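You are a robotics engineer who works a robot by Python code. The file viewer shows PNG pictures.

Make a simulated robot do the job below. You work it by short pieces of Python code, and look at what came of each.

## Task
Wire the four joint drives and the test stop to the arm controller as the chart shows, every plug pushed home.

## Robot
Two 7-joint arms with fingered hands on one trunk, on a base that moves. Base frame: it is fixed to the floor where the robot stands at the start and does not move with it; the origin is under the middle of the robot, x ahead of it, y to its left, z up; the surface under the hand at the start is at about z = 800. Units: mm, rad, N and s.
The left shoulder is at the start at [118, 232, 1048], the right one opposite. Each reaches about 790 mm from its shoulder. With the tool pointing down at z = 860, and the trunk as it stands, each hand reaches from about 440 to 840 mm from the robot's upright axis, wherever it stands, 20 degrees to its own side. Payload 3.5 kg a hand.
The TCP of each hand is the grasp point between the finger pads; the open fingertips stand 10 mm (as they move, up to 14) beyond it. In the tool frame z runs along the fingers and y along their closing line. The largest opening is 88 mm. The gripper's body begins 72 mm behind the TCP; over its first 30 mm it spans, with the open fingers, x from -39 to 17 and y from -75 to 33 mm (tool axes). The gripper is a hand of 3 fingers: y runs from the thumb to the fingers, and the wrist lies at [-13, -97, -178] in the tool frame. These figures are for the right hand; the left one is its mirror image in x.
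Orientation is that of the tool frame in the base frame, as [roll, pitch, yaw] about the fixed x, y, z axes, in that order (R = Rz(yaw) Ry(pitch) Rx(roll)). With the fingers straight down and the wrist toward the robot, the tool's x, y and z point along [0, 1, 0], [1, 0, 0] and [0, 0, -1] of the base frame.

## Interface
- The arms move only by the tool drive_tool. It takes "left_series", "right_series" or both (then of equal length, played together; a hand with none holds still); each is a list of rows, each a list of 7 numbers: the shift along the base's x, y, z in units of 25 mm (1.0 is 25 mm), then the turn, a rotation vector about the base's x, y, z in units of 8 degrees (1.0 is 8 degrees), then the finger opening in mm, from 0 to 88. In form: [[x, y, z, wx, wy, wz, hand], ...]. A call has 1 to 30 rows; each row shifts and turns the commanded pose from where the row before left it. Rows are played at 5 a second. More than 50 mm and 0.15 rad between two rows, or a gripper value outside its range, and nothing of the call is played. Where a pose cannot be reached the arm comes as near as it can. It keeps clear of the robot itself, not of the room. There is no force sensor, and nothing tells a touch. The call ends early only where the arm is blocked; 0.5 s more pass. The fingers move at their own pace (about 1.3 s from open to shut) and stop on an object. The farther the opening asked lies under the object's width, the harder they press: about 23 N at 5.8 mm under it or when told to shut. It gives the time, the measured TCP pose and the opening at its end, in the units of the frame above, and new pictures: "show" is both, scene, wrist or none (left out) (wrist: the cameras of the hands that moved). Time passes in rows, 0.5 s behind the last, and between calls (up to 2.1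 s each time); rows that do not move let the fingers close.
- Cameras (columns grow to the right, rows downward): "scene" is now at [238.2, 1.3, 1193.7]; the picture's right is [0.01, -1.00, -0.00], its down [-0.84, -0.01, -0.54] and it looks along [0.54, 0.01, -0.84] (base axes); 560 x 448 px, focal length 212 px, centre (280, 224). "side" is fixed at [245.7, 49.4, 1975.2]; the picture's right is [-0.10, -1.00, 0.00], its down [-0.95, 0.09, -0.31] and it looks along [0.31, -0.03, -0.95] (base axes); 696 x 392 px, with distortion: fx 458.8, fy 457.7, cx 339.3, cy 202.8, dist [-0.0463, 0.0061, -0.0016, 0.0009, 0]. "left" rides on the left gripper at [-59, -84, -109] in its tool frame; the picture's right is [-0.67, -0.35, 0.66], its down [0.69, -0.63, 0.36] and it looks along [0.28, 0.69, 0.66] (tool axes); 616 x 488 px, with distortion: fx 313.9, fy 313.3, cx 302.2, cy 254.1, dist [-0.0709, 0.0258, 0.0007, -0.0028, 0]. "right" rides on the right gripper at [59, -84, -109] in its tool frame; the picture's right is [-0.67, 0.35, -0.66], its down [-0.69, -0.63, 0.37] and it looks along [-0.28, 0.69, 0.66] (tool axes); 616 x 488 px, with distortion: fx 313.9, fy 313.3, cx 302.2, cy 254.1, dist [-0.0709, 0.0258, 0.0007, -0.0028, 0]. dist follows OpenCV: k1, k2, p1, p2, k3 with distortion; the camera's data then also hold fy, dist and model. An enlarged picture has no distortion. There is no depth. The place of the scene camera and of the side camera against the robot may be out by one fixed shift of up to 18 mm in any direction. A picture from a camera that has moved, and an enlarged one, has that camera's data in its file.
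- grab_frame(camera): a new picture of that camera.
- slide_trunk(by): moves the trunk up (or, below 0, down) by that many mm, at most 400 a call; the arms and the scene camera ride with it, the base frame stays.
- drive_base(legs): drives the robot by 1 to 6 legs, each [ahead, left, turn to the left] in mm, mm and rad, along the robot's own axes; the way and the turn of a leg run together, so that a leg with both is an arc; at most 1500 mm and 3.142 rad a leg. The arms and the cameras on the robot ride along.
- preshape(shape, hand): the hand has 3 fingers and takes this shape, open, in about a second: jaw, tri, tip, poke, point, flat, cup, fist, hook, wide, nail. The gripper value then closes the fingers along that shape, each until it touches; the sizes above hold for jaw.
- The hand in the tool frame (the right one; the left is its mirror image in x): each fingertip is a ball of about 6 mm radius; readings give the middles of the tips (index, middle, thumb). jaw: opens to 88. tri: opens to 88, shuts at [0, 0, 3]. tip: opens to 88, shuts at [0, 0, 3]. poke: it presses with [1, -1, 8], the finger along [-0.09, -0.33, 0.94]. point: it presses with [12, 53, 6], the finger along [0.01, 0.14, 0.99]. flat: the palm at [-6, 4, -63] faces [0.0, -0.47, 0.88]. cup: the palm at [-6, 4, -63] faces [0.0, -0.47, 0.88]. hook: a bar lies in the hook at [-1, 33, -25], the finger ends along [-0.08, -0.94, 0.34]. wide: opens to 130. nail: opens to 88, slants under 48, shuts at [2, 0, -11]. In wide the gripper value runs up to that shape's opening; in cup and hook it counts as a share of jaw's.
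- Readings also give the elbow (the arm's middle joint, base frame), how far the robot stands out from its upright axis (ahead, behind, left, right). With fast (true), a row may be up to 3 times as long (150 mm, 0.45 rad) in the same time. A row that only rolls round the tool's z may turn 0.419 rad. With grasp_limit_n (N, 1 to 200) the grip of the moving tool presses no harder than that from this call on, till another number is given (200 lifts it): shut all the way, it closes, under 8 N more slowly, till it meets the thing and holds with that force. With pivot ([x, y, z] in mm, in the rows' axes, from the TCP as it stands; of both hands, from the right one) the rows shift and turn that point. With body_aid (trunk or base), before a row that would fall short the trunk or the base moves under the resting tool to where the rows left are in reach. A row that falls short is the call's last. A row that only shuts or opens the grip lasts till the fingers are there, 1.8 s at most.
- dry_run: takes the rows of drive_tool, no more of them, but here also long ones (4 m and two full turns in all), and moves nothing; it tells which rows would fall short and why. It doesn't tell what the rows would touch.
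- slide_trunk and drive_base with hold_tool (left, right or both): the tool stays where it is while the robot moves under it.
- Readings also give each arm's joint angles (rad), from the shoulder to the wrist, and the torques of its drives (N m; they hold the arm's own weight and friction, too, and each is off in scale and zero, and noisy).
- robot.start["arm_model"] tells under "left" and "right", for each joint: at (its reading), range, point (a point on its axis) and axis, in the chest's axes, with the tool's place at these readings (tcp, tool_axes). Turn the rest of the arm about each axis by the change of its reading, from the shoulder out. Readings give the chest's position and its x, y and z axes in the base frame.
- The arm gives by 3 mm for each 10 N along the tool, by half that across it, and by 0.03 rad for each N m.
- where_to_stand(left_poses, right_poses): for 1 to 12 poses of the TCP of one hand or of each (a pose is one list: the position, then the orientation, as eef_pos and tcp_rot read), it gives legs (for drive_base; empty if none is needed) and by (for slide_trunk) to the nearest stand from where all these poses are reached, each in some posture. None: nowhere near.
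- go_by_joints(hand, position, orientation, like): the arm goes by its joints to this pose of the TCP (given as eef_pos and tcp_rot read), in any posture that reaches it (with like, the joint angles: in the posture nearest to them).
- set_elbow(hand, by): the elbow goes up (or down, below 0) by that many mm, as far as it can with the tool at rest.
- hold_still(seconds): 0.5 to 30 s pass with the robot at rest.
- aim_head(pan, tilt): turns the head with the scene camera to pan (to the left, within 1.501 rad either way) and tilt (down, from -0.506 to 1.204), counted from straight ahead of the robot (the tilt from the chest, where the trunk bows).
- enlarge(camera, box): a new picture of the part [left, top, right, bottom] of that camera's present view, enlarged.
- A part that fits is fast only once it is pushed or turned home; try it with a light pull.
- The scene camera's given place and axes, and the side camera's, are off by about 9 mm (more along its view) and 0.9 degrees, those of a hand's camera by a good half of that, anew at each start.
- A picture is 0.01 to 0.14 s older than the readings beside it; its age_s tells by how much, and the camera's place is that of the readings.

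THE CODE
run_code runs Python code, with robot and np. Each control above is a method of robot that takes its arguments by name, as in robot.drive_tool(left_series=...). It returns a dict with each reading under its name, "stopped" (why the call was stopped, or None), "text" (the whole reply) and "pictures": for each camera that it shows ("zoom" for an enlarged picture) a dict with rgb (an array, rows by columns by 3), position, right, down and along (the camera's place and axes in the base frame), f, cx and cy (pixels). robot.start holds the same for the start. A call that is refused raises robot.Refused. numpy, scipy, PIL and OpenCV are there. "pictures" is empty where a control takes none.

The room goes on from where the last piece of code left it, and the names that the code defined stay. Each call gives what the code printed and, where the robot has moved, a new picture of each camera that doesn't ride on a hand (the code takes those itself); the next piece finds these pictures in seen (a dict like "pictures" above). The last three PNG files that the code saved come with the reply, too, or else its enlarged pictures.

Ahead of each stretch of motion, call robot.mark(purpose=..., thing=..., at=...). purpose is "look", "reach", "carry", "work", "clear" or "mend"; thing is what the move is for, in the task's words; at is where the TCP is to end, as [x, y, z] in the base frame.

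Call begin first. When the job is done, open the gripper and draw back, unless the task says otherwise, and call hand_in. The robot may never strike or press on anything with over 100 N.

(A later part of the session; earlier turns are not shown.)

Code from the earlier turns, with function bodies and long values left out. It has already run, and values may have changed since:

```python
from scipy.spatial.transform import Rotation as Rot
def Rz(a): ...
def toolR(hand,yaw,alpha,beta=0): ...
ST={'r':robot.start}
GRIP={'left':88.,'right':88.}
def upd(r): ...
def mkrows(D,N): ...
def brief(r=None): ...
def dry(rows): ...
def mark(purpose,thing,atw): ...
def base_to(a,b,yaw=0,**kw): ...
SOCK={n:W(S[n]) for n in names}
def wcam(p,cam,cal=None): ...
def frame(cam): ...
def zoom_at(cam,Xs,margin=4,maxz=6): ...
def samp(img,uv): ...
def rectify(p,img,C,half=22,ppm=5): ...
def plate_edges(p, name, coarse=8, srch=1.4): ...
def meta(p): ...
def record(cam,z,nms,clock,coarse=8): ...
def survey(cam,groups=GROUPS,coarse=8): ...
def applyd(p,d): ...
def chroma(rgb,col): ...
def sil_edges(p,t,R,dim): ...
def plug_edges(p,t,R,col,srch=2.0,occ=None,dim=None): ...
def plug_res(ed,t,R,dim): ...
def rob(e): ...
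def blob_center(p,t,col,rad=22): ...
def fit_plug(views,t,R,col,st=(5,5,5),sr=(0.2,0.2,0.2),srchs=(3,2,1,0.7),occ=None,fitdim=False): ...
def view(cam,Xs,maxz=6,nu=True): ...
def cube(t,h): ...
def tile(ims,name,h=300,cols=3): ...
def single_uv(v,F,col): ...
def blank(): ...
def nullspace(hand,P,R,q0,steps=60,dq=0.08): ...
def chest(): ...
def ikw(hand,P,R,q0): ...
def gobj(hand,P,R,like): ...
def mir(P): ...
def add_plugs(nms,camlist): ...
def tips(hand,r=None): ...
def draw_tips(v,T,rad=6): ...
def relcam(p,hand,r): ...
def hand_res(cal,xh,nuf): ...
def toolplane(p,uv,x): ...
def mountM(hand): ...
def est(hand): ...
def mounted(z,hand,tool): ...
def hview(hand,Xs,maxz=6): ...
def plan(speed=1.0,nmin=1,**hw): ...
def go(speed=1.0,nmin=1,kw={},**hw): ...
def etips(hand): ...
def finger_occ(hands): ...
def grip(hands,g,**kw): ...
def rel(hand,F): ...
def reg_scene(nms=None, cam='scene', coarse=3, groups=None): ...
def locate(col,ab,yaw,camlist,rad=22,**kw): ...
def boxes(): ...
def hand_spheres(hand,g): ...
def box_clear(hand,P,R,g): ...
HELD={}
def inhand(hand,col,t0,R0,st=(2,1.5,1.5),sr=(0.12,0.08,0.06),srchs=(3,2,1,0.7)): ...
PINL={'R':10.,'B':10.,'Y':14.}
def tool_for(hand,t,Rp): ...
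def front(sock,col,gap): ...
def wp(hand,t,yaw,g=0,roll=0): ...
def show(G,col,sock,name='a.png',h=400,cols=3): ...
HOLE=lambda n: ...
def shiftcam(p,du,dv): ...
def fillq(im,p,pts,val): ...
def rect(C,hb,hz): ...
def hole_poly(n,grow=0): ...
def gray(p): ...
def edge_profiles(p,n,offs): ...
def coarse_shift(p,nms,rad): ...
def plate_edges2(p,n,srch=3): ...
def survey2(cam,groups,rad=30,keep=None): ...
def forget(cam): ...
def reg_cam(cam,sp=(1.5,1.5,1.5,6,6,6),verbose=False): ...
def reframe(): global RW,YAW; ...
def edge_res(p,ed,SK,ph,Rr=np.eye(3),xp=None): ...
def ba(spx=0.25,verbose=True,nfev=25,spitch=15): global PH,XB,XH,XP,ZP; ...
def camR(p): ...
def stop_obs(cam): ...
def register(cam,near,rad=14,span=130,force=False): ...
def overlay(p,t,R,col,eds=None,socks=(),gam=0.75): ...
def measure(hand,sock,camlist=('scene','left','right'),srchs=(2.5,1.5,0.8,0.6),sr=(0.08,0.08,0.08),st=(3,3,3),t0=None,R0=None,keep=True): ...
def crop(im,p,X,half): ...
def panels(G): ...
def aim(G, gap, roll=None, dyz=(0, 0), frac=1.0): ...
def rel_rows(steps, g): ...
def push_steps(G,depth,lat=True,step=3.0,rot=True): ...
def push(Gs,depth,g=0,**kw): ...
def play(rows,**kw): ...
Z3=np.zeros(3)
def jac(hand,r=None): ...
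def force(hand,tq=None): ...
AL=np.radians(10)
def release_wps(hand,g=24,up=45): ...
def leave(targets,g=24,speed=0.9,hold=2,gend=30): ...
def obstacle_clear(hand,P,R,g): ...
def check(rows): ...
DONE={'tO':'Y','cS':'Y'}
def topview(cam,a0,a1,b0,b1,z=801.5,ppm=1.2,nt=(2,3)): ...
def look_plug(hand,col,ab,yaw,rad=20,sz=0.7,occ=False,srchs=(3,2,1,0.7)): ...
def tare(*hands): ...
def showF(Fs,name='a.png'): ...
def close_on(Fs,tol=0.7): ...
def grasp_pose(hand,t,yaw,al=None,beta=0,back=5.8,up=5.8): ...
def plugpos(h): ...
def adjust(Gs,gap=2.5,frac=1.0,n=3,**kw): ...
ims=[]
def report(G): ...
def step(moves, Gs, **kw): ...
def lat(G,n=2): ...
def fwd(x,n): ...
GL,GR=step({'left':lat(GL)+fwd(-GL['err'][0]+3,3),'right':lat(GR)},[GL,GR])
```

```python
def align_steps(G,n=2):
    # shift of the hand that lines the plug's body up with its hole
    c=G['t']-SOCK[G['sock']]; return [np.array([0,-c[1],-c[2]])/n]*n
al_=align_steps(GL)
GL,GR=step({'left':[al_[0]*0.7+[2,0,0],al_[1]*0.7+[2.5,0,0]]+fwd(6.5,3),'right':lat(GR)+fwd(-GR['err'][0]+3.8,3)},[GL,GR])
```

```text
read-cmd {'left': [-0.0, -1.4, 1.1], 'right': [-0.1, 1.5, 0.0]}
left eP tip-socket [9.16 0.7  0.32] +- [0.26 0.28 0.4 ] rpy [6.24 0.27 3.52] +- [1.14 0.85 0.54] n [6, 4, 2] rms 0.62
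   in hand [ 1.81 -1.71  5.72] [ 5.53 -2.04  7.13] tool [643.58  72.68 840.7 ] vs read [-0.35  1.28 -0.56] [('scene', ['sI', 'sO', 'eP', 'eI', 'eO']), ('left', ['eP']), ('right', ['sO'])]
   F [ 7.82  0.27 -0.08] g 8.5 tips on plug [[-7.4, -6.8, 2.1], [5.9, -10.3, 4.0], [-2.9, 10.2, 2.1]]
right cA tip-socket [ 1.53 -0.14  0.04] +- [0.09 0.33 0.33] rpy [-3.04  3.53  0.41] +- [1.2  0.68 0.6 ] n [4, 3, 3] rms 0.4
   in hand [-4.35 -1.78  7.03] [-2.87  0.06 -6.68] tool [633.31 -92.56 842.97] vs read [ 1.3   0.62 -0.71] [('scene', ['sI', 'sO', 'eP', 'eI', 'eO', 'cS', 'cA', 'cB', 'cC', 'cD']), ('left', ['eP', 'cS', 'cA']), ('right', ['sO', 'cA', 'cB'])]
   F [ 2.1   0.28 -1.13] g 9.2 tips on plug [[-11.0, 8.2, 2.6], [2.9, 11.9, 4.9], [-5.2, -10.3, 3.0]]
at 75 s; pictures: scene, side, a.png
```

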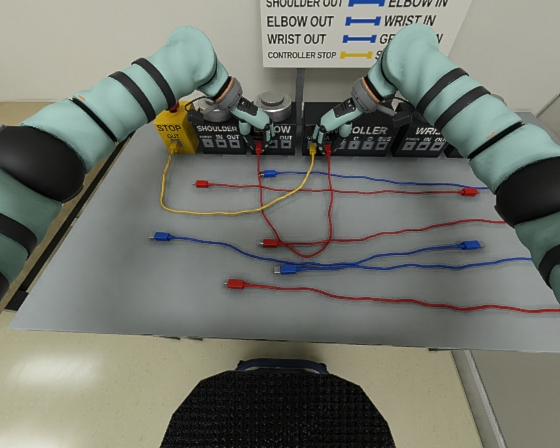

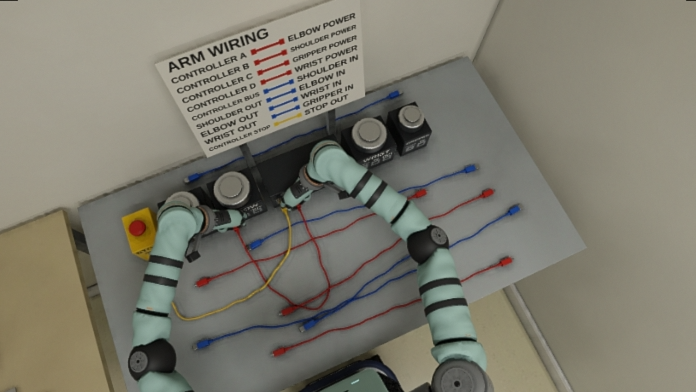

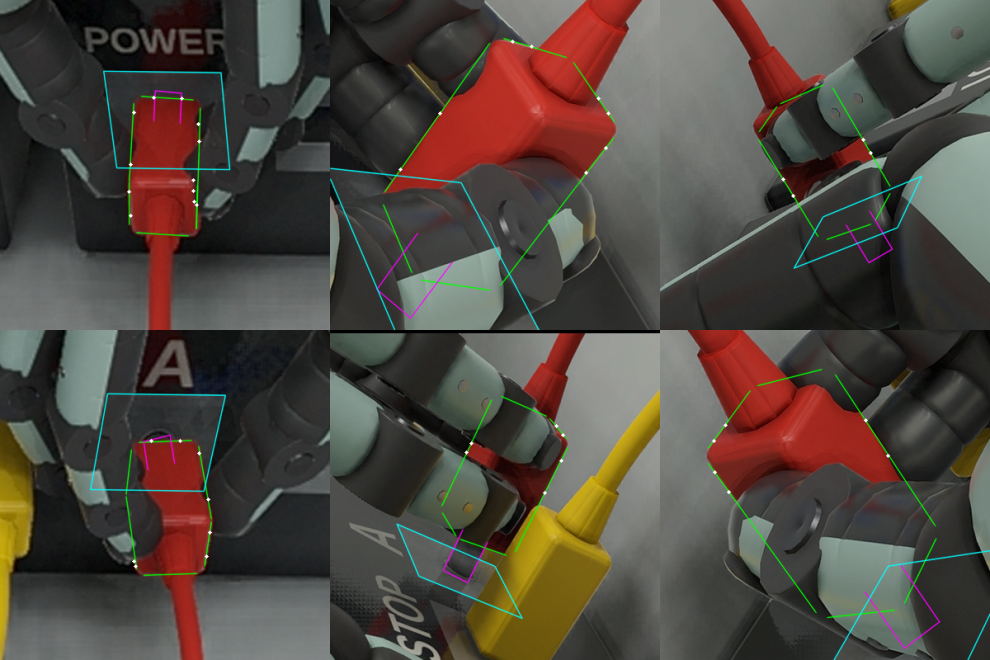

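```python
al_=align_steps(GR)
GL,GR=step({'left':fwd(0,3)+fwd(3.0,3),'right':[al_[0]*0.9+[1.5,0,0],al_[1]*0.9+[2.5,0,0]]+fwd(10.5,4)},[GL,GR])
```

```text
read-cmd {'left': [-0.9, -0.2, 0.9], 'right': [-0.1, 1.3, 0.2]}
left eP tip-socket [9.46 0.57 0.28] +- [0.17 0.28 0.25] rpy [ 4.66 -0.37  2.11] +- [1.05 0.46 0.47] n [5, 4, 4] rms 0.75
   in hand [-0.06 -1.67  5.43] [ 4.08 -2.7   5.6 ] tool [645.74  73.08 840.39] vs read [-0.34  0.46 -0.64] [('scene', ['sI', 'sO', 'eP', 'eI', 'eO']), ('left', []), ('right', ['eP', 'eI'])]
   F [ 8.93 -1.41 -1.42] g 8.4 tips on plug [[-5.3, -7.2, 1.9], [8.1, -10.4, 3.6], [0.2, 11.8, 2.2]]
right cA tip-socket [ 8.77 -0.1  -0.15] +- [0.08 0.3  0.25] rpy [-3.22  2.97  1.46] +- [1.11 0.47 0.56] n [4, 4, 4] rms 0.35
   in hand [ 1.98 -1.79  4.63] [-3.09 -0.53 -5.77] tool [647.04 -92.14 840.87] vs read [ 0.52  1.02 -1.58] [('scene', ['sI', 'sO', 'eP', 'eI', 'eO', 'cS', 'cA', 'cB', 'cC', 'cD']), ('left', ['cS', 'cB']), ('right', ['eP', 'eI', 'cA', 'cB', 'cC'])]
   F [ 6.23  0.28 -2.18] g 10.1 tips on plug [[-3.9, 7.0, 1.8], [9.2, 9.4, 5.0], [1.3, -7.5, 3.4]]
at 76 s; pictures: scene, side, a.png
```

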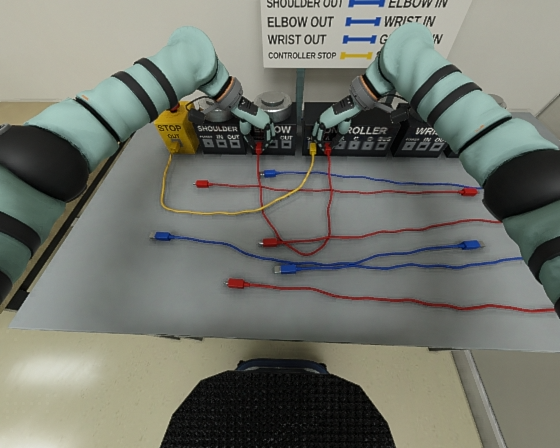

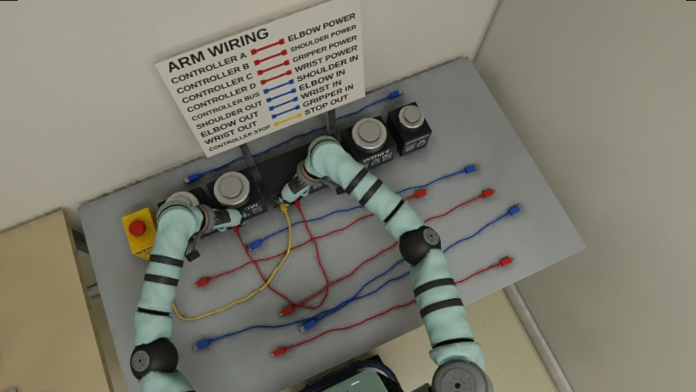

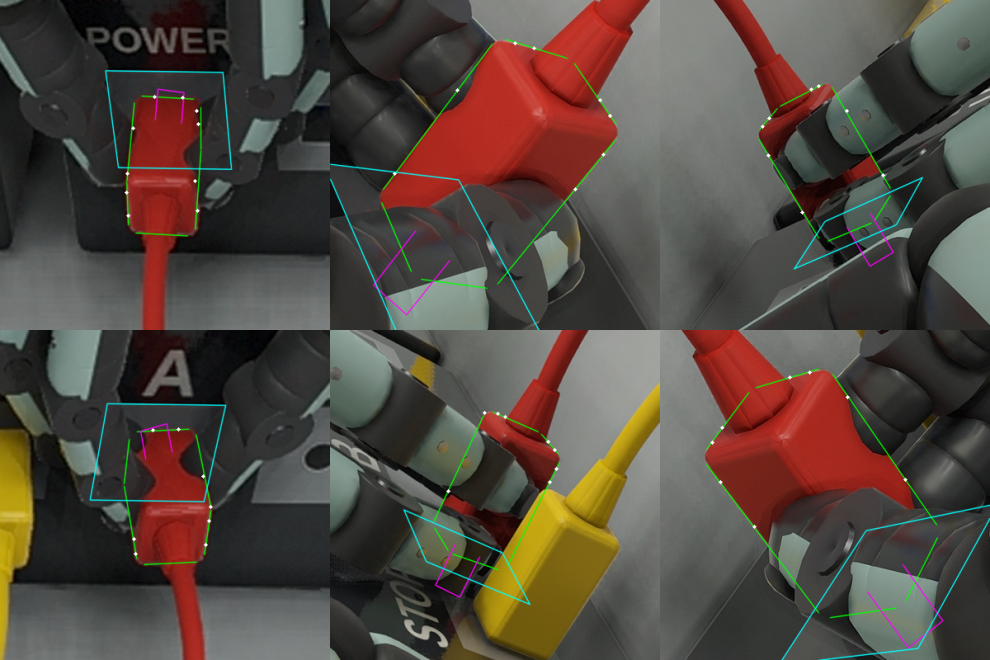

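```python
def rr(ds,g): return rel_rows([(np.array(d,float),Z3) for d in ds],g)
rows={'left':rr([[-2.5,0,0]],17)+rr([[-3,0,0],[-3,0,0],[0,0,0]],17),'right':rr([[-2,0,0]],17)+rr([[-3.5,0,-0.5],[-3.5,0,-0.5],[0,0,0]],17)}
for h in rows: rows[h]+=rr([[0,0,0]],0)
r=play(rows,grasp_limit_n=200); print(r['left_fingertips'],r['right_fingertips'],force('left'),force('right'))
GL,GR=step({'left':fwd(6.5,3),'right':fwd(7.5,3)},[GL,GR])
```

```text
read-cmd {'left': [2.0, 1.0, -0.7], 'right': [2.1, -0.1, -0.6]}
[[-5.2, 8.3, 3.4], [7.9, 7.7, 4.0], [-1.5, -12.3, 2.5]] [[6.3, 6.8, 3.3], [-10.1, 9.2, 3.2], [0.4, -11.2, 1.8]] [ 0.21 -1.18 -0.95] [-4.03 -1.07 -0.86]
read-cmd {'left': [-3.2, -0.2, 0.5], 'right': [-2.6, 1.2, -0.0]}
left eP tip-socket [9.52 0.57 0.29] +- [0.15 0.26 0.36] rpy [5.5  0.41 2.05] +- [1.29 0.76 0.54] n [5, 4, 2] rms 0.72
   in hand [ 3.72 -1.71  4.69] [ 4.83 -1.94  5.53] tool [642.15  73.27 839.5 ] vs read [ 0.36  0.68 -1.12] [('scene', ['sI', 'sO', 'eP', 'eI', 'eO']), ('left', ['eP', 'eI']), ('right', ['sO', 'eP'])]
   F [ 7.91 -1.19  4.15] g 6.9 tips on plug [[-9.9, -9.1, 0.8], [3.1, -9.6, 2.1], [-4.6, 10.6, 0.8]]
right cA tip-socket [9.46 0.17 0.02] +- [0.09 0.26 0.33] rpy [-3.65 -0.33  3.24] +- [1.34 0.76 0.56] n [4, 2, 4] rms 0.68
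   in hand [-2.43 -1.67  6.18] [-3.76 -3.85 -3.99] tool [643.24 -93.35 840.75] vs read [ 0.72 -0.1  -0.49] [('scene', ['sI', 'sO', 'eP', 'eI', 'eO', 'cS', 'cA', 'cB', 'cC', 'cD']), ('left', ['eP', 'eI', 'cS', 'cB']), ('right', ['sO', 'eP', 'cA', 'cB', 'cC'])]
   F [ 9.18 -0.26 -2.77] g 4.4 tips on plug [[-10.8, 7.9, 3.0], [6.6, 11.1, 4.5], [-3.7, -10.1, 3.1]]
at 80 s; pictures: scene, side, a.png
```

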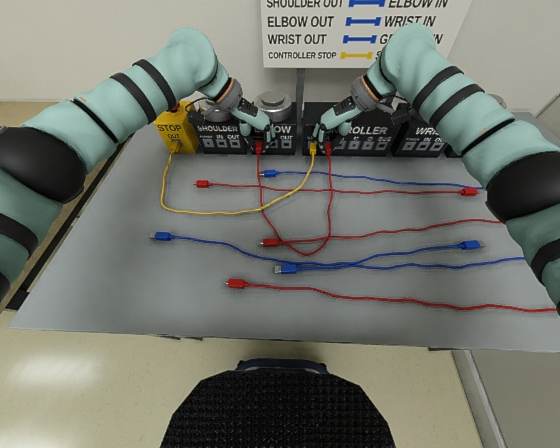

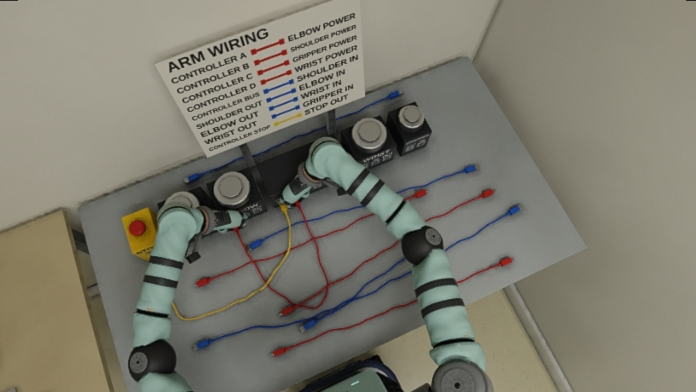

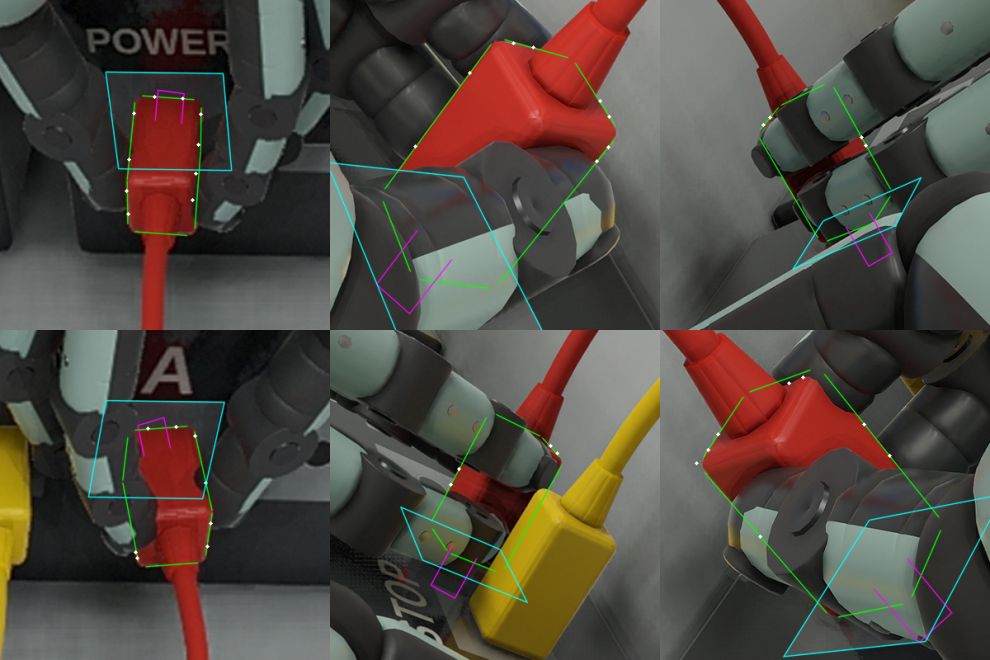

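```python
GL,GR=step({'left':fwd(3.2,2),'right':fwd(3.0,2)},[GL,GR])
```

```text
read-cmd {'left': [-3.5, -0.3, -0.5], 'right': [-4.4, 2.5, 0.8]}
left eP tip-socket [9.58 0.94 0.28] +- [0.1  0.24 0.27] rpy [6.26 0.4  2.45] +- [1.07 0.67 0.49] n [5, 4, 4] rms 0.62
   in hand [ 1.61 -1.98  4.3 ] [ 5.54 -1.93  6.1 ] tool [644.34  73.09 839.35] vs read [-0.3   0.65 -0.33] [('scene', ['sI', 'sO', 'eP', 'eI', 'eO']), ('left', ['eP']), ('right', ['sO', 'eP'])]
   F [10.5  -0.26  4.68] g 6.9 tips on plug [[-7.9, -9.5, 0.9], [5.1, -10.1, 2.2], [-4.9, 11.0, 0.2]]
right cA tip-socket [ 9.83 -0.07  0.04] +- [0.08 0.22 0.29] rpy [-3.55 -0.05  0.71] +- [1.26 0.68 0.49] n [4, 2, 4] rms 0.52
   in hand [-1.35 -1.58  6.25] [-3.58 -3.58 -6.54] tool [644.65 -92.48 841.04] vs read [ 0.92 -0.54 -1.07] [('scene', ['sI', 'sO', 'eP', 'eI', 'eO', 'cS', 'cA', 'cB', 'cC', 'cD']), ('left', ['eP', 'cS', 'cB']), ('right', ['sO', 'eP', 'cA', 'cB', 'cC'])]
   F [12.28 -1.23 -2.35] g 4.4 tips on plug [[-9.3, 7.9, 2.3], [8.2, 9.7, 4.7], [-3.7, -8.6, 3.4]]
at 81 s; pictures: scene, side, a.png
```

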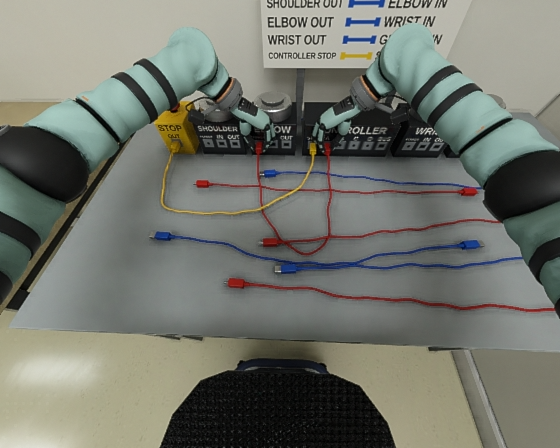

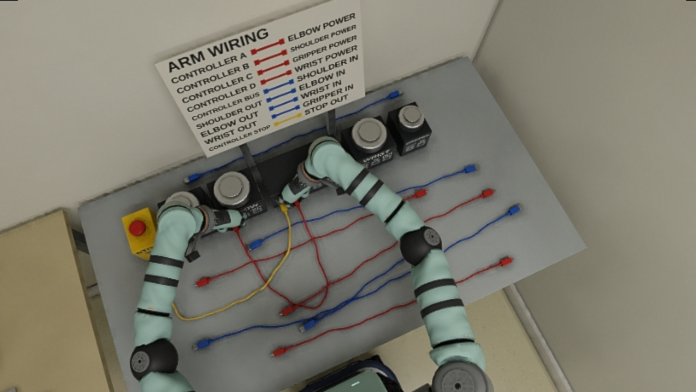

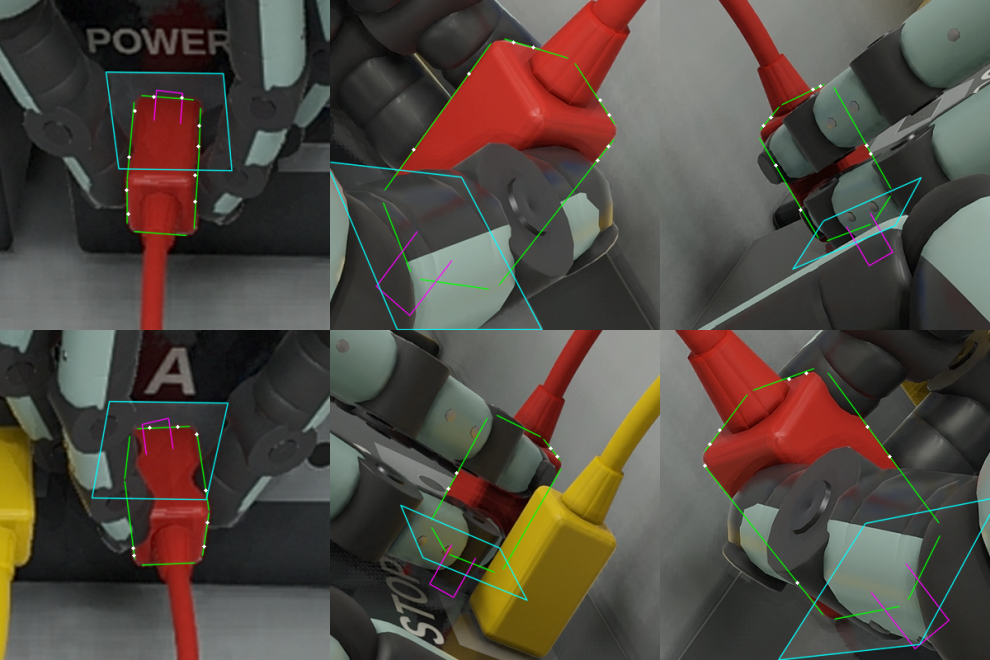

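```python
mark('work','light pull on the red plugs',est('left')[0]-[4,0,0])
GL,GR=step({'left':fwd(-8.5,3),'right':fwd(-9.5,3)},[GL,GR])
```

```text
read-cmd {'left': [2.3, 0.7, -0.5], 'right': [2.8, 0.9, -0.8]}
left eP tip-socket [9.52 0.51 0.15] +- [0.11 0.26 0.31] rpy [6.13 0.6  1.53] +- [1.25 0.7  0.56] n [5, 4, 3] rms 0.78
   in hand [ 3.84 -1.61  4.74] [ 5.6  -1.67  4.9 ] tool [642.03  73.54 839.48] vs read [ 0.09  0.05 -0.12] [('scene', ['sI', 'sO', 'eP', 'eI', 'eO']), ('left', ['eP', 'eI']), ('right', ['sO', 'eP'])]
   F [-0.17 -1.51  0.05] g 6.9 tips on plug [[-9.9, -9.1, 1.0], [3.1, -9.4, 2.2], [-5.2, 11.7, 1.8]]
right cA tip-socket [9.21 0.26 0.13] +- [0.15 0.38 0.45] rpy [-4.13 -2.88  3.63] +- [2.08 0.99 0.71] n [3, 0, 3] rms 0.18
   in hand [-3.61 -2.03  6.12] [-4.42 -6.25 -3.42] tool [641.81 -93.23 839.6 ] vs read [ 0.42  0.3  -0.9 ] [('scene', ['sI', 'sO', 'eP', 'eI', 'eO', 'cS', 'cA', 'cB', 'cC', 'cD']), ('left', ['eP', 'eI', 'cS', 'cA']), ('right', ['sO', 'eP', 'cA', 'cB', 'cC'])]
   F [-5.76 -0.55 -2.91] g 3.9 tips on plug [[-11.1, 8.6, 3.1], [3.9, 10.0, 3.2], [-3.8, -9.2, 2.4]]
at 82 s; pictures: scene, side, a.png
```

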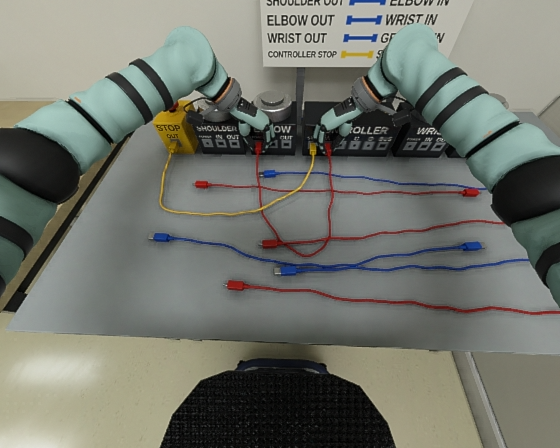

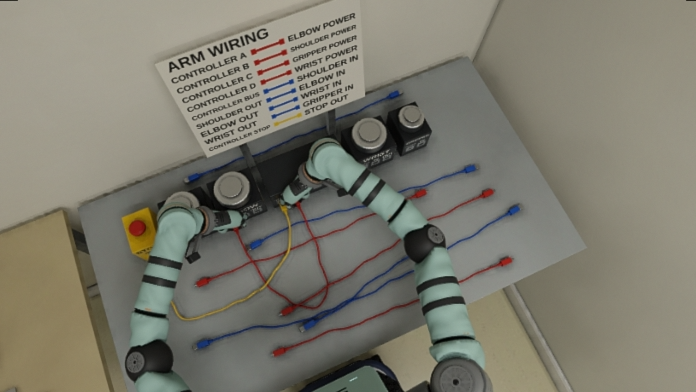

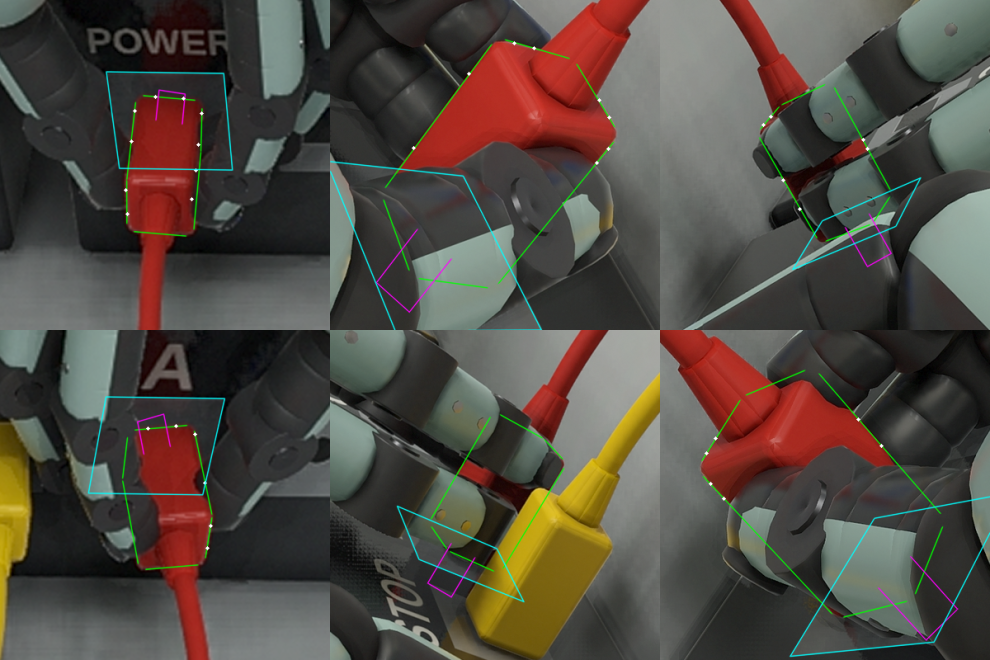

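```python
GL,GR=step({'left':fwd(-2.2,2),'right':fwd(4.0,2)},[GL,GR])
```

```text
read-cmd {'left': [3.2, 0.8, 0.3], 'right': [0.3, 0.7, -0.6]}
left eP tip-socket [9.48 0.52 0.16] +- [0.16 0.26 0.31] rpy [7.14 1.58 0.17] +- [1.25 0.64 0.52] n [5, 4, 2] rms 0.62
   in hand [ 5.14 -1.86  4.56] [ 6.51 -0.5   3.44] tool [640.71  73.9  839.55] vs read [ 0.05  0.34 -0.91] [('scene', ['sI', 'sO', 'eP', 'eI', 'eO']), ('left', ['eP', 'eI']), ('right', ['eP'])]
   F [-5.75 -2.04 -0.19] g 6.8 tips on plug [[-11.0, -9.5, 0.6], [2.6, -9.5, 3.3], [-5.6, 10.6, 0.6]]
right cA tip-socket [ 9.15  0.33 -0.06] +- [0.1  0.35 0.4 ] rpy [-2.8  -1.81  4.67] +- [1.81 0.88 0.65] n [4, 1, 4] rms 0.7
   in hand [-2.61 -1.95  6.13] [-3.05 -5.34 -2.47] tool [642.77 -93.53 839.99] vs read [-0.12  0.22 -0.67] [('scene', ['sI', 'sO', 'eP', 'eI', 'eO', 'cS', 'cA', 'cB', 'cC', 'cD']), ('left', ['eP', 'eI', 'cS', 'cA']), ('right', ['eP', 'cA', 'cB', 'cC'])]
   F [ 4.43 -0.25 -4.43] g 3.9 tips on plug [[-10.0, 8.8, 2.8], [3.9, 9.7, 3.9], [-4.5, -9.1, 3.5]]
at 82 s; pictures: scene, side, a.png
```

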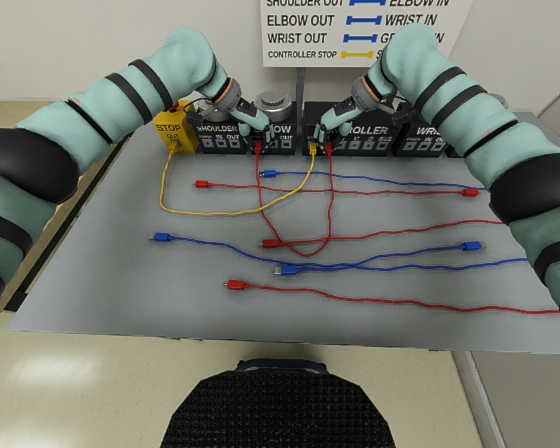

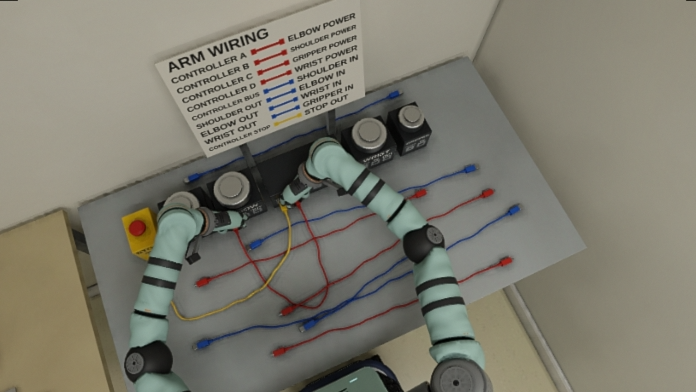

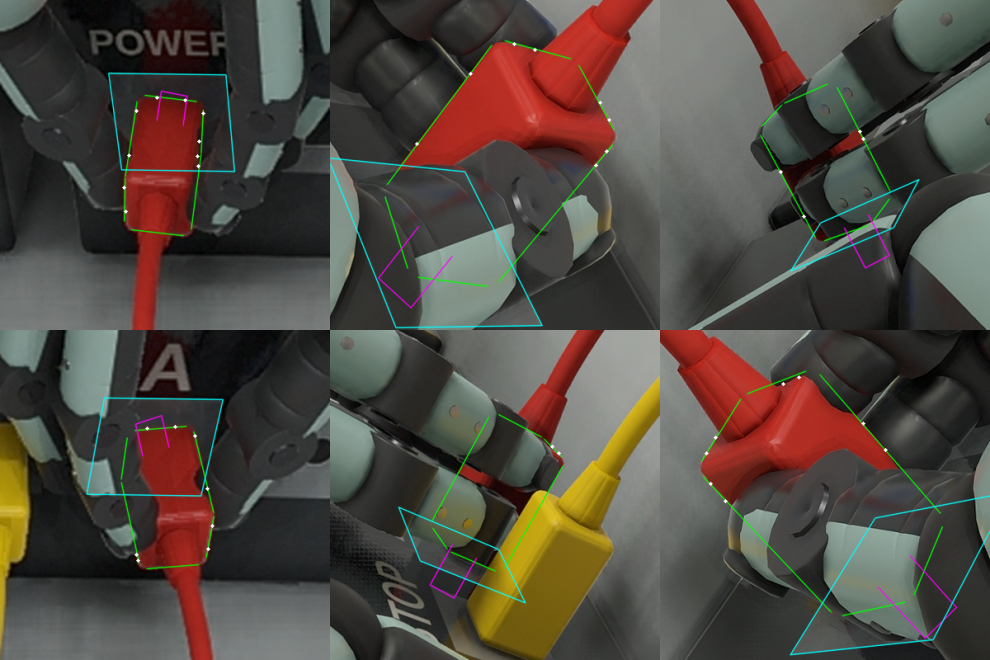

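```python
mark('work','red plug pressed home in CONTROLLER A',est('right')[0]+[2,1,0])
GL,GR=step({'left':fwd(4.5,3),'right':[np.array([1.5,1.0,0.4]),np.array([1.8,0.6,0.3]),np.array([1.7,0,0])]},[GL,GR])
```

```text
read-cmd {'left': [-1.1, -0.0, 0.4], 'right': [-3.6, 1.2, 0.0]}
left eP tip-socket [9.25 0.77 0.46] +- [0.13 0.27 0.35] rpy [8.   1.82 1.53] +- [1.39 0.72 0.57] n [5, 4, 1] rms 0.74
   in hand [ 3.76 -1.84  4.5 ] [ 7.35 -0.29  4.84] tool [641.86  73.51 840.05] vs read [ 0.98  0.78 -0.55] [('scene', ['sI', 'sO', 'eP', 'eI', 'eO']), ('left', ['eP', 'eI']), ('right', ['sO', 'eP'])]
   F [ 3.21 -1.57  0.48] g 6.7 tips on plug [[-9.8, -9.3, 0.8], [2.7, -9.5, 3.7], [-4.8, 10.3, -0.3]]
right cA tip-socket [ 9.89 -0.12  0.05] +- [0.07 0.25 0.28] rpy [-2.69 -0.08 -0.17] +- [1.32 0.55 0.48] n [4, 3, 4] rms 0.28
   in hand [-0.97 -1.64  6.14] [-2.65 -3.7  -7.4 ] tool [645.08 -92.05 840.95] vs read [ 1.06 -0.41 -1.05] [('scene', ['sI', 'sO', 'eP', 'eI', 'eO', 'cS', 'cA', 'cB', 'cC', 'cD']), ('left', ['eP', 'eI', 'cS', 'cA']), ('right', ['sO', 'eP', 'cA', 'cB', 'cC'])]
   F [12.65 -0.61 -1.89] g 4.7 tips on plug [[-7.0, 9.4, 1.6], [4.6, 9.9, 4.2], [-4.5, -9.5, 3.6]]
at 83 s; pictures: scene, side, a.png
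```

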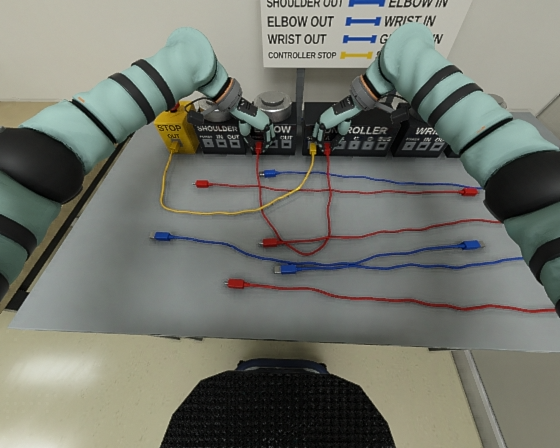

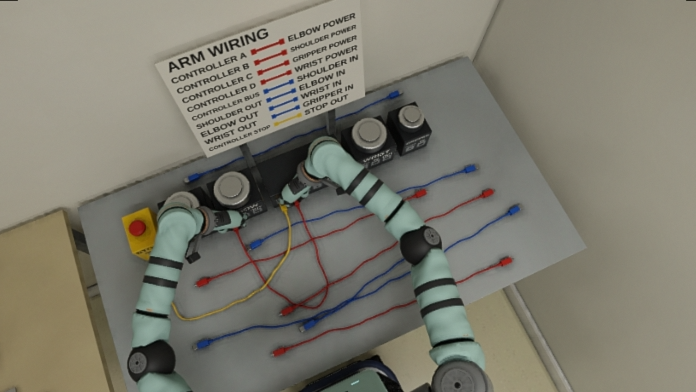

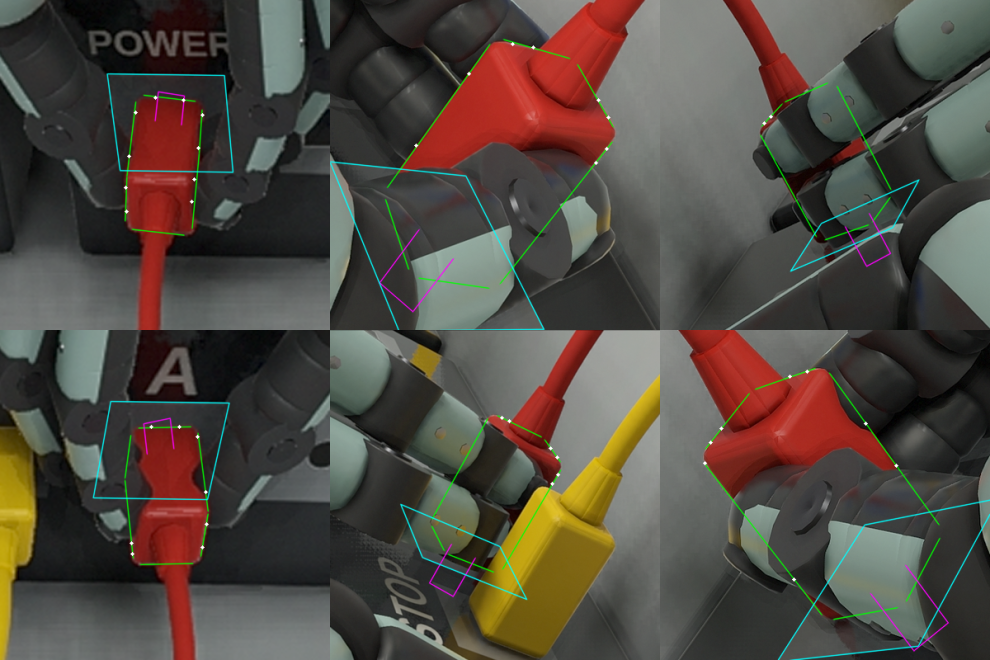

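```python
r=play({'left':rr([[2,0.3,0],[1.8,0,0],[0,0,0],[-3,0,0]],0),'right':rr([[-2,0,0],[-2,0,0],[0,0,0],[0,0,0]],0)}); print(force('left'),force('right'))
DONE.update(eP='R',cA='R')
tg={'left':[(np.array([575,50,900.]),toolR('left',np.radians(97),AL),26)],'right':[(np.array([560,-300,930.]),toolR('right',np.radians(-50),AL),26),(np.array([540,-550,900.]),toolR('right',np.radians(-95),AL),26)]}
rows=leave(tg,g={'left':20,'right':17}); print(len(rows['left']),dry(rows),check(rows))
```

```text
read-cmd {'left': [1.0, 0.1, -0.4], 'right': [-1.1, 1.2, -0.5]}
[ 6.18 -0.79  2.09] [ 2.92 -1.42 -1.84]
18 every row is in reach
left fingertips at the last pose, as now bent (base frame): [[540.0, 228.0, 896.0], [535.0, 239.0, 898.0], [521.0, 221.0, 897.0]]
right fingertips at the last pose, as now bent (base frame): [[694.0, -346.0, 896.0], [698.0, -363.0, 899.0], [676.0, -354.0, 898.0]] {'left': (np.float64(-1.5), 0), 'right': (np.float64(4.9), 0), 'hands': 83, 'span': 601}
at 85 s; pictures: scene, side
```

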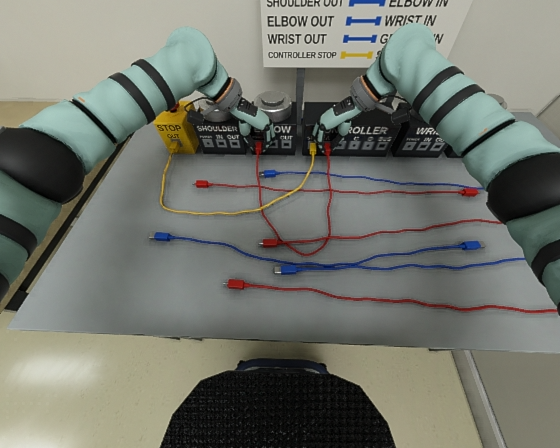

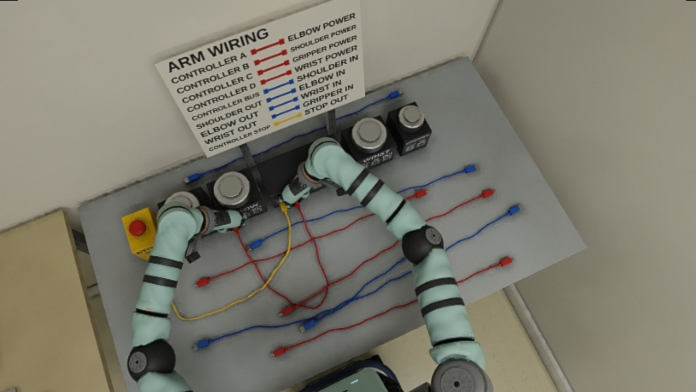

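```python
mark('clear','red cable; on to the blue cable for ELBOW OUT - WRIST IN',tg['left'][-1][0])
r=play(rows); brief()
def seated(socks,camlist=('scene','side'),name=None):
    ims=[]
    for c in camlist:
        if c!='side': register(c,[SOCK[n][1] for n in socks],span=100)
    for n in socks:
        col=DONE[n]; t=SOCK[n]-[14.2,0,0]; vs=[v for v in (view(c,cube(t,[20,14,14])) for c in camlist) if v is not None]
        F=fit_plug(vs,t,np.eye(3),col,st=(3,0.4,0.25),sr=(0.1,0.02,0.04),srchs=(1.5,0.8,0.6))
        print(n,'gap',round(SOCK[n][0]-F['t'][0]-14,2),'+-',F['sd'][0].round(2),(F['t']-SOCK[n])[1:],np.degrees(Rot.from_matrix(F['R']).as_rotvec()),F['n'],round(F['rms'],2))
        for v,e in list(zip(vs,F['eds']))[:2]: ims.append(crop(overlay(v,F['t'],F['R'],col,e),v,t,24))
    if name: tile(ims,name,h=250,cols=6)
seated(['tO','eP','cS','cA'],('scene',),'a.png')
Fl=look_plug('left','B',(585,47),np.radians(98)); Fr=look_plug('right','B',(546,-563),np.radians(-96)); showF([Fl,Fr],'b.png')
```

```text
read-cmd {'left': [1.9, -0.4, -1.0], 'right': [0.9, 1.7, -0.8]}
left [576.07  49.17 898.8 ] g 24.3 q [ 2.08  0.7  -1.59  1.64  1.72 -1.74  2.03] elb [ 374.9  280.5 1133.7]
right [ 541.8  -549.41  900.  ] g 24.0 q [ 0.9   1.81 -0.69  1.56  1.75 -1.03  0.54] elb [ 156.76 -521.21 1099.5 ]
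base [-24.34  -4.51] 1.06 t 90.3 stopped None
tO gap 0.69 +- 0.42 [-0.02 -0.01] [ 0.88  0.03 -0.22] [4] 0.09
eP gap 0.65 +- 0.98 [-0.16 -0.01] [ 1.73 -0.09 -0.34] [4] 0.22
cS gap 0.87 +- 0.46 [ 0.45 -0.03] [-1.04 -0.09 -1.1 ] [5] 0.49
cA gap 0.2 +- 0.45 [-0.05  0.01] [-1.42 -0.21  0.32] [5] 0.33
left B [587.69  46.02 806.75] 98.2 [5] 0.49 sd [0.22 0.28 0.54] hand off [-13.61   9.04  86.89]
right B [ 549.26 -564.78  806.62] -95.7 [6] 0.33 sd [0.24 0.28 0.52] hand off [-8.86  9.62 87.31]
at 90 s; pictures: scene, side, a.png, b.png
```

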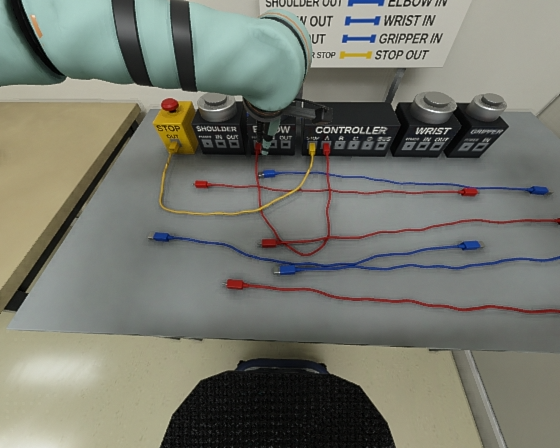

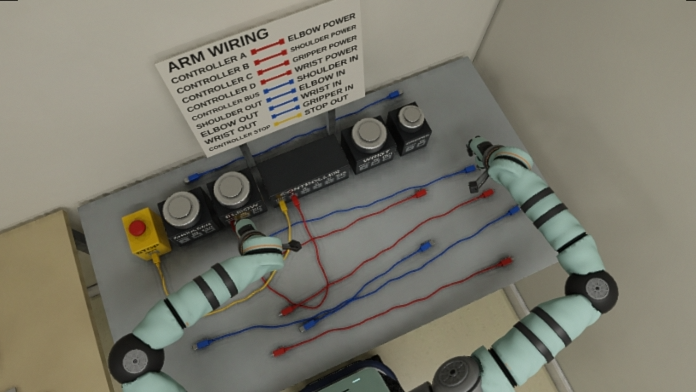

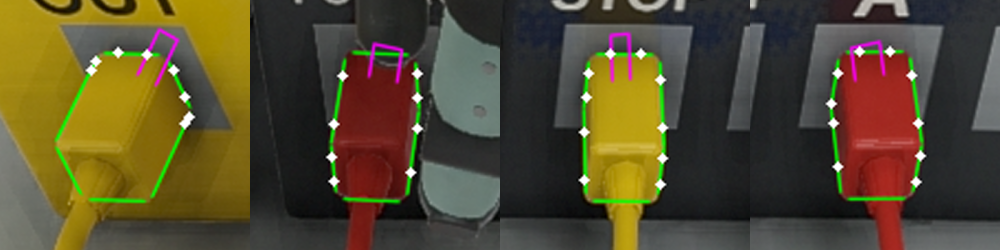

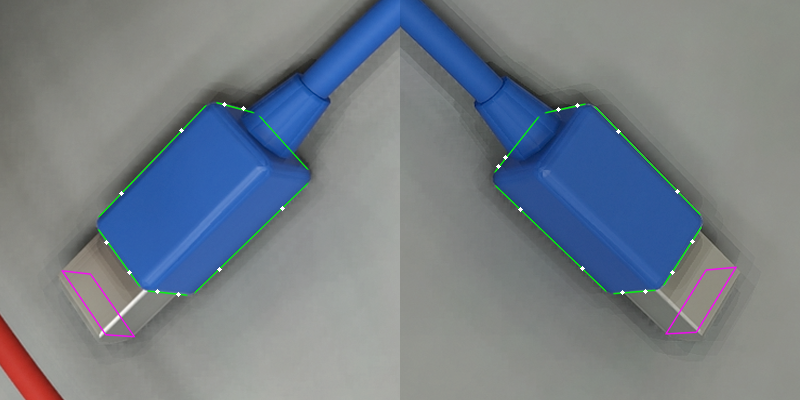

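```python
AL=np.radians(7)
def grasp_pose(hand,t,yaw,al=None,beta=0,back=4.6,up=5.6):
    al=AL if al is None else al
    R=toolR(hand,yaw,al,beta*(1 if hand=='right' else -1)); d=np.array([np.cos(yaw),np.sin(yaw),0])
    return np.array(t)-d*back+[0,0,up]+R[:,1]*1.5,R
def descend(Fs,g=24,speed=0.55,extra=1.5,via=30):
    hw={}
    for h,F in Fs.items():
        P,R=grasp_pose(h,F['t'],F['yaw'],**F.get('kw',{})); gg=g if np.isscalar(g) else g[h]; GRIP[h]=gg
        hw[h]=[(P+[0,0,via],R,gg),(P+[0,0,extra],R,gg)]
    rows=plan(speed=speed,**hw); txt=dry(rows); print(txt.split('\n')[0],check(rows))
    if 'short' in txt: raise RuntimeError(txt)
    play(rows); out={}
    for h,F in Fs.items():
        out[h]=look_plug(h,F['col'],F['t'],F['yaw'],rad=0)
        if 'kw' in F: out[h]['kw']=F['kw']
    showF(out.values()); return out
mark('reach','blue cable for ELBOW OUT - WRIST IN',grasp_pose('left',Fl['t'],Fl['yaw'])[0])
Fs=descend({'left':Fl,'right':Fr})
```

```text
every row is in reach {'left': (np.float64(28.8), 4), 'right': (np.float64(85.8), 3), 'hands': 380, 'span': 603}
read-cmd {'left': [3.7, 0.5, -0.8], 'right': [0.6, 1.1, 0.1]}
left B [588.17  46.47 806.77] 98.5 [5] 0.28 sd [0.27 0.34 0.43] hand off [1.22 0.48 1.64]
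right B [ 550.18 -564.41  806.88] -95.9 [5] 0.31 sd [0.32 0.31 0.45] hand off [-1.28 -0.98  2.08]
at 92 s; pictures: scene, side, a.png
```

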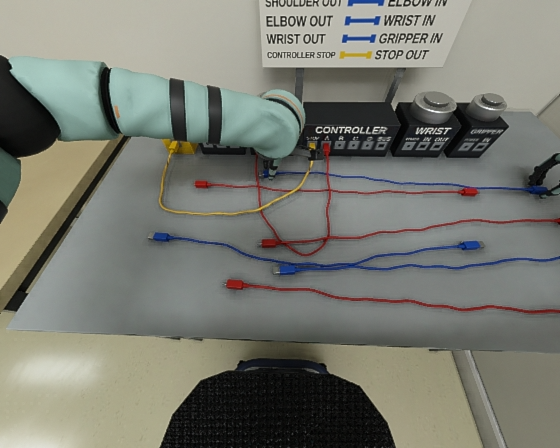

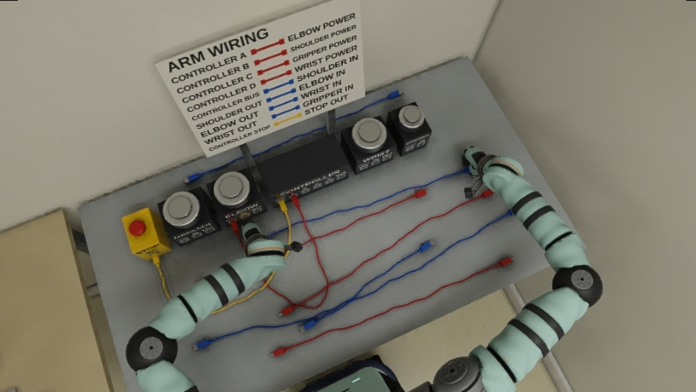

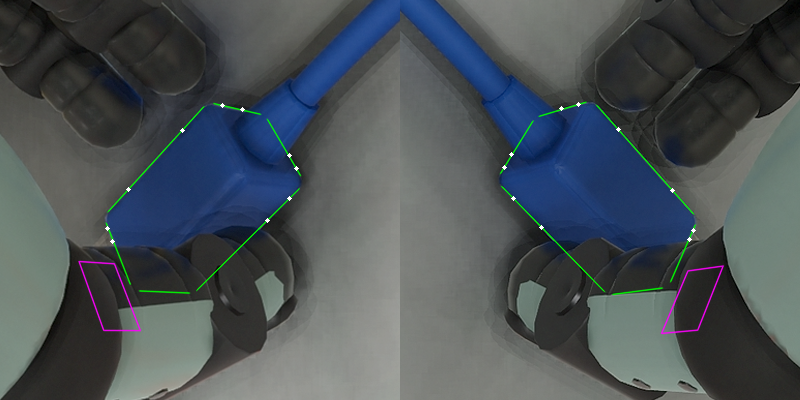

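```python
def close_on(Fs,limit=12):
    rows={}
    for h,F in Fs.items():
        P,R=est(h); Pn,Rn_=grasp_pose(h,F['t'],F['yaw'],**F.get('kw',{})); d=Pn-P; w=Rot.from_matrix(Rn_@R.T).as_rotvec()
        dl=d*[1,1,0]; n=max(1,int(np.ceil(max(np.linalg.norm(w)/0.1,np.linalg.norm(dl)/6))))
        rows[h]=rel_rows([(dl/n,w/n)]*n,GRIP[h])+rel_rows([(d-dl,Z3)],19)
    N=max(len(v) for v in rows.values())
    for h in rows: rows[h]+=rel_rows([(Z3,Z3)]*(N-len(rows[h])),19)+rel_rows([(Z3,Z3)],0)
    tare(*Fs); r=play(rows,grasp_limit_n=limit); out=[]
    for h,F in Fs.items():
        P,R=est(h); t0=R.T@(F['t']-P); t0[1]=-1.5
        G=inhand(h,F['col'],t0,R.T@Rz(F['yaw']),st=(1.2,1.2,1.0),sr=(0.05,0.04,0.08)); G['col']=F['col']; out.append(G)
        T=np.array(r[h+'_fingertips']); print('   g',r[h+'_gripper_width'],'force',force(h),'tips on plug',((T-HELD[h]['t'])@HELD[h]['R']).round(1).tolist())
    showF(out); return out
Gs=close_on(Fs)
```

```text
read-cmd {'left': [3.3, 0.9, -0.4], 'right': [1.1, -0.0, -1.3]}
left in hand [2.56 1.24 5.8 ] roll,pitch,yaw [ 0.6  -1.72 -3.22] [5] 0.37 sd [0.32 0.38 0.49] [1.63 1.1  0.84]
   g 15.8 force [-0.79  0.31  0.89] tips on plug [[-7.6, -10.3, 3.4], [8.4, -11.1, 3.8], [-3.5, 11.0, 3.9]]
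right in hand [-3.61 -0.86  4.67] roll,pitch,yaw [-0.56 -0.32 -0.61] [4] 0.24 sd [0.48 0.38 0.61] [2.   1.75 1.57]
   g 12.2 force [-1.01  0.26  0.48] tips on plug [[-8.5, 10.8, 1.6], [4.9, 11.1, 3.2], [-3.7, -10.5, 2.5]]
at 93 s; pictures: scene, side, a.png
```

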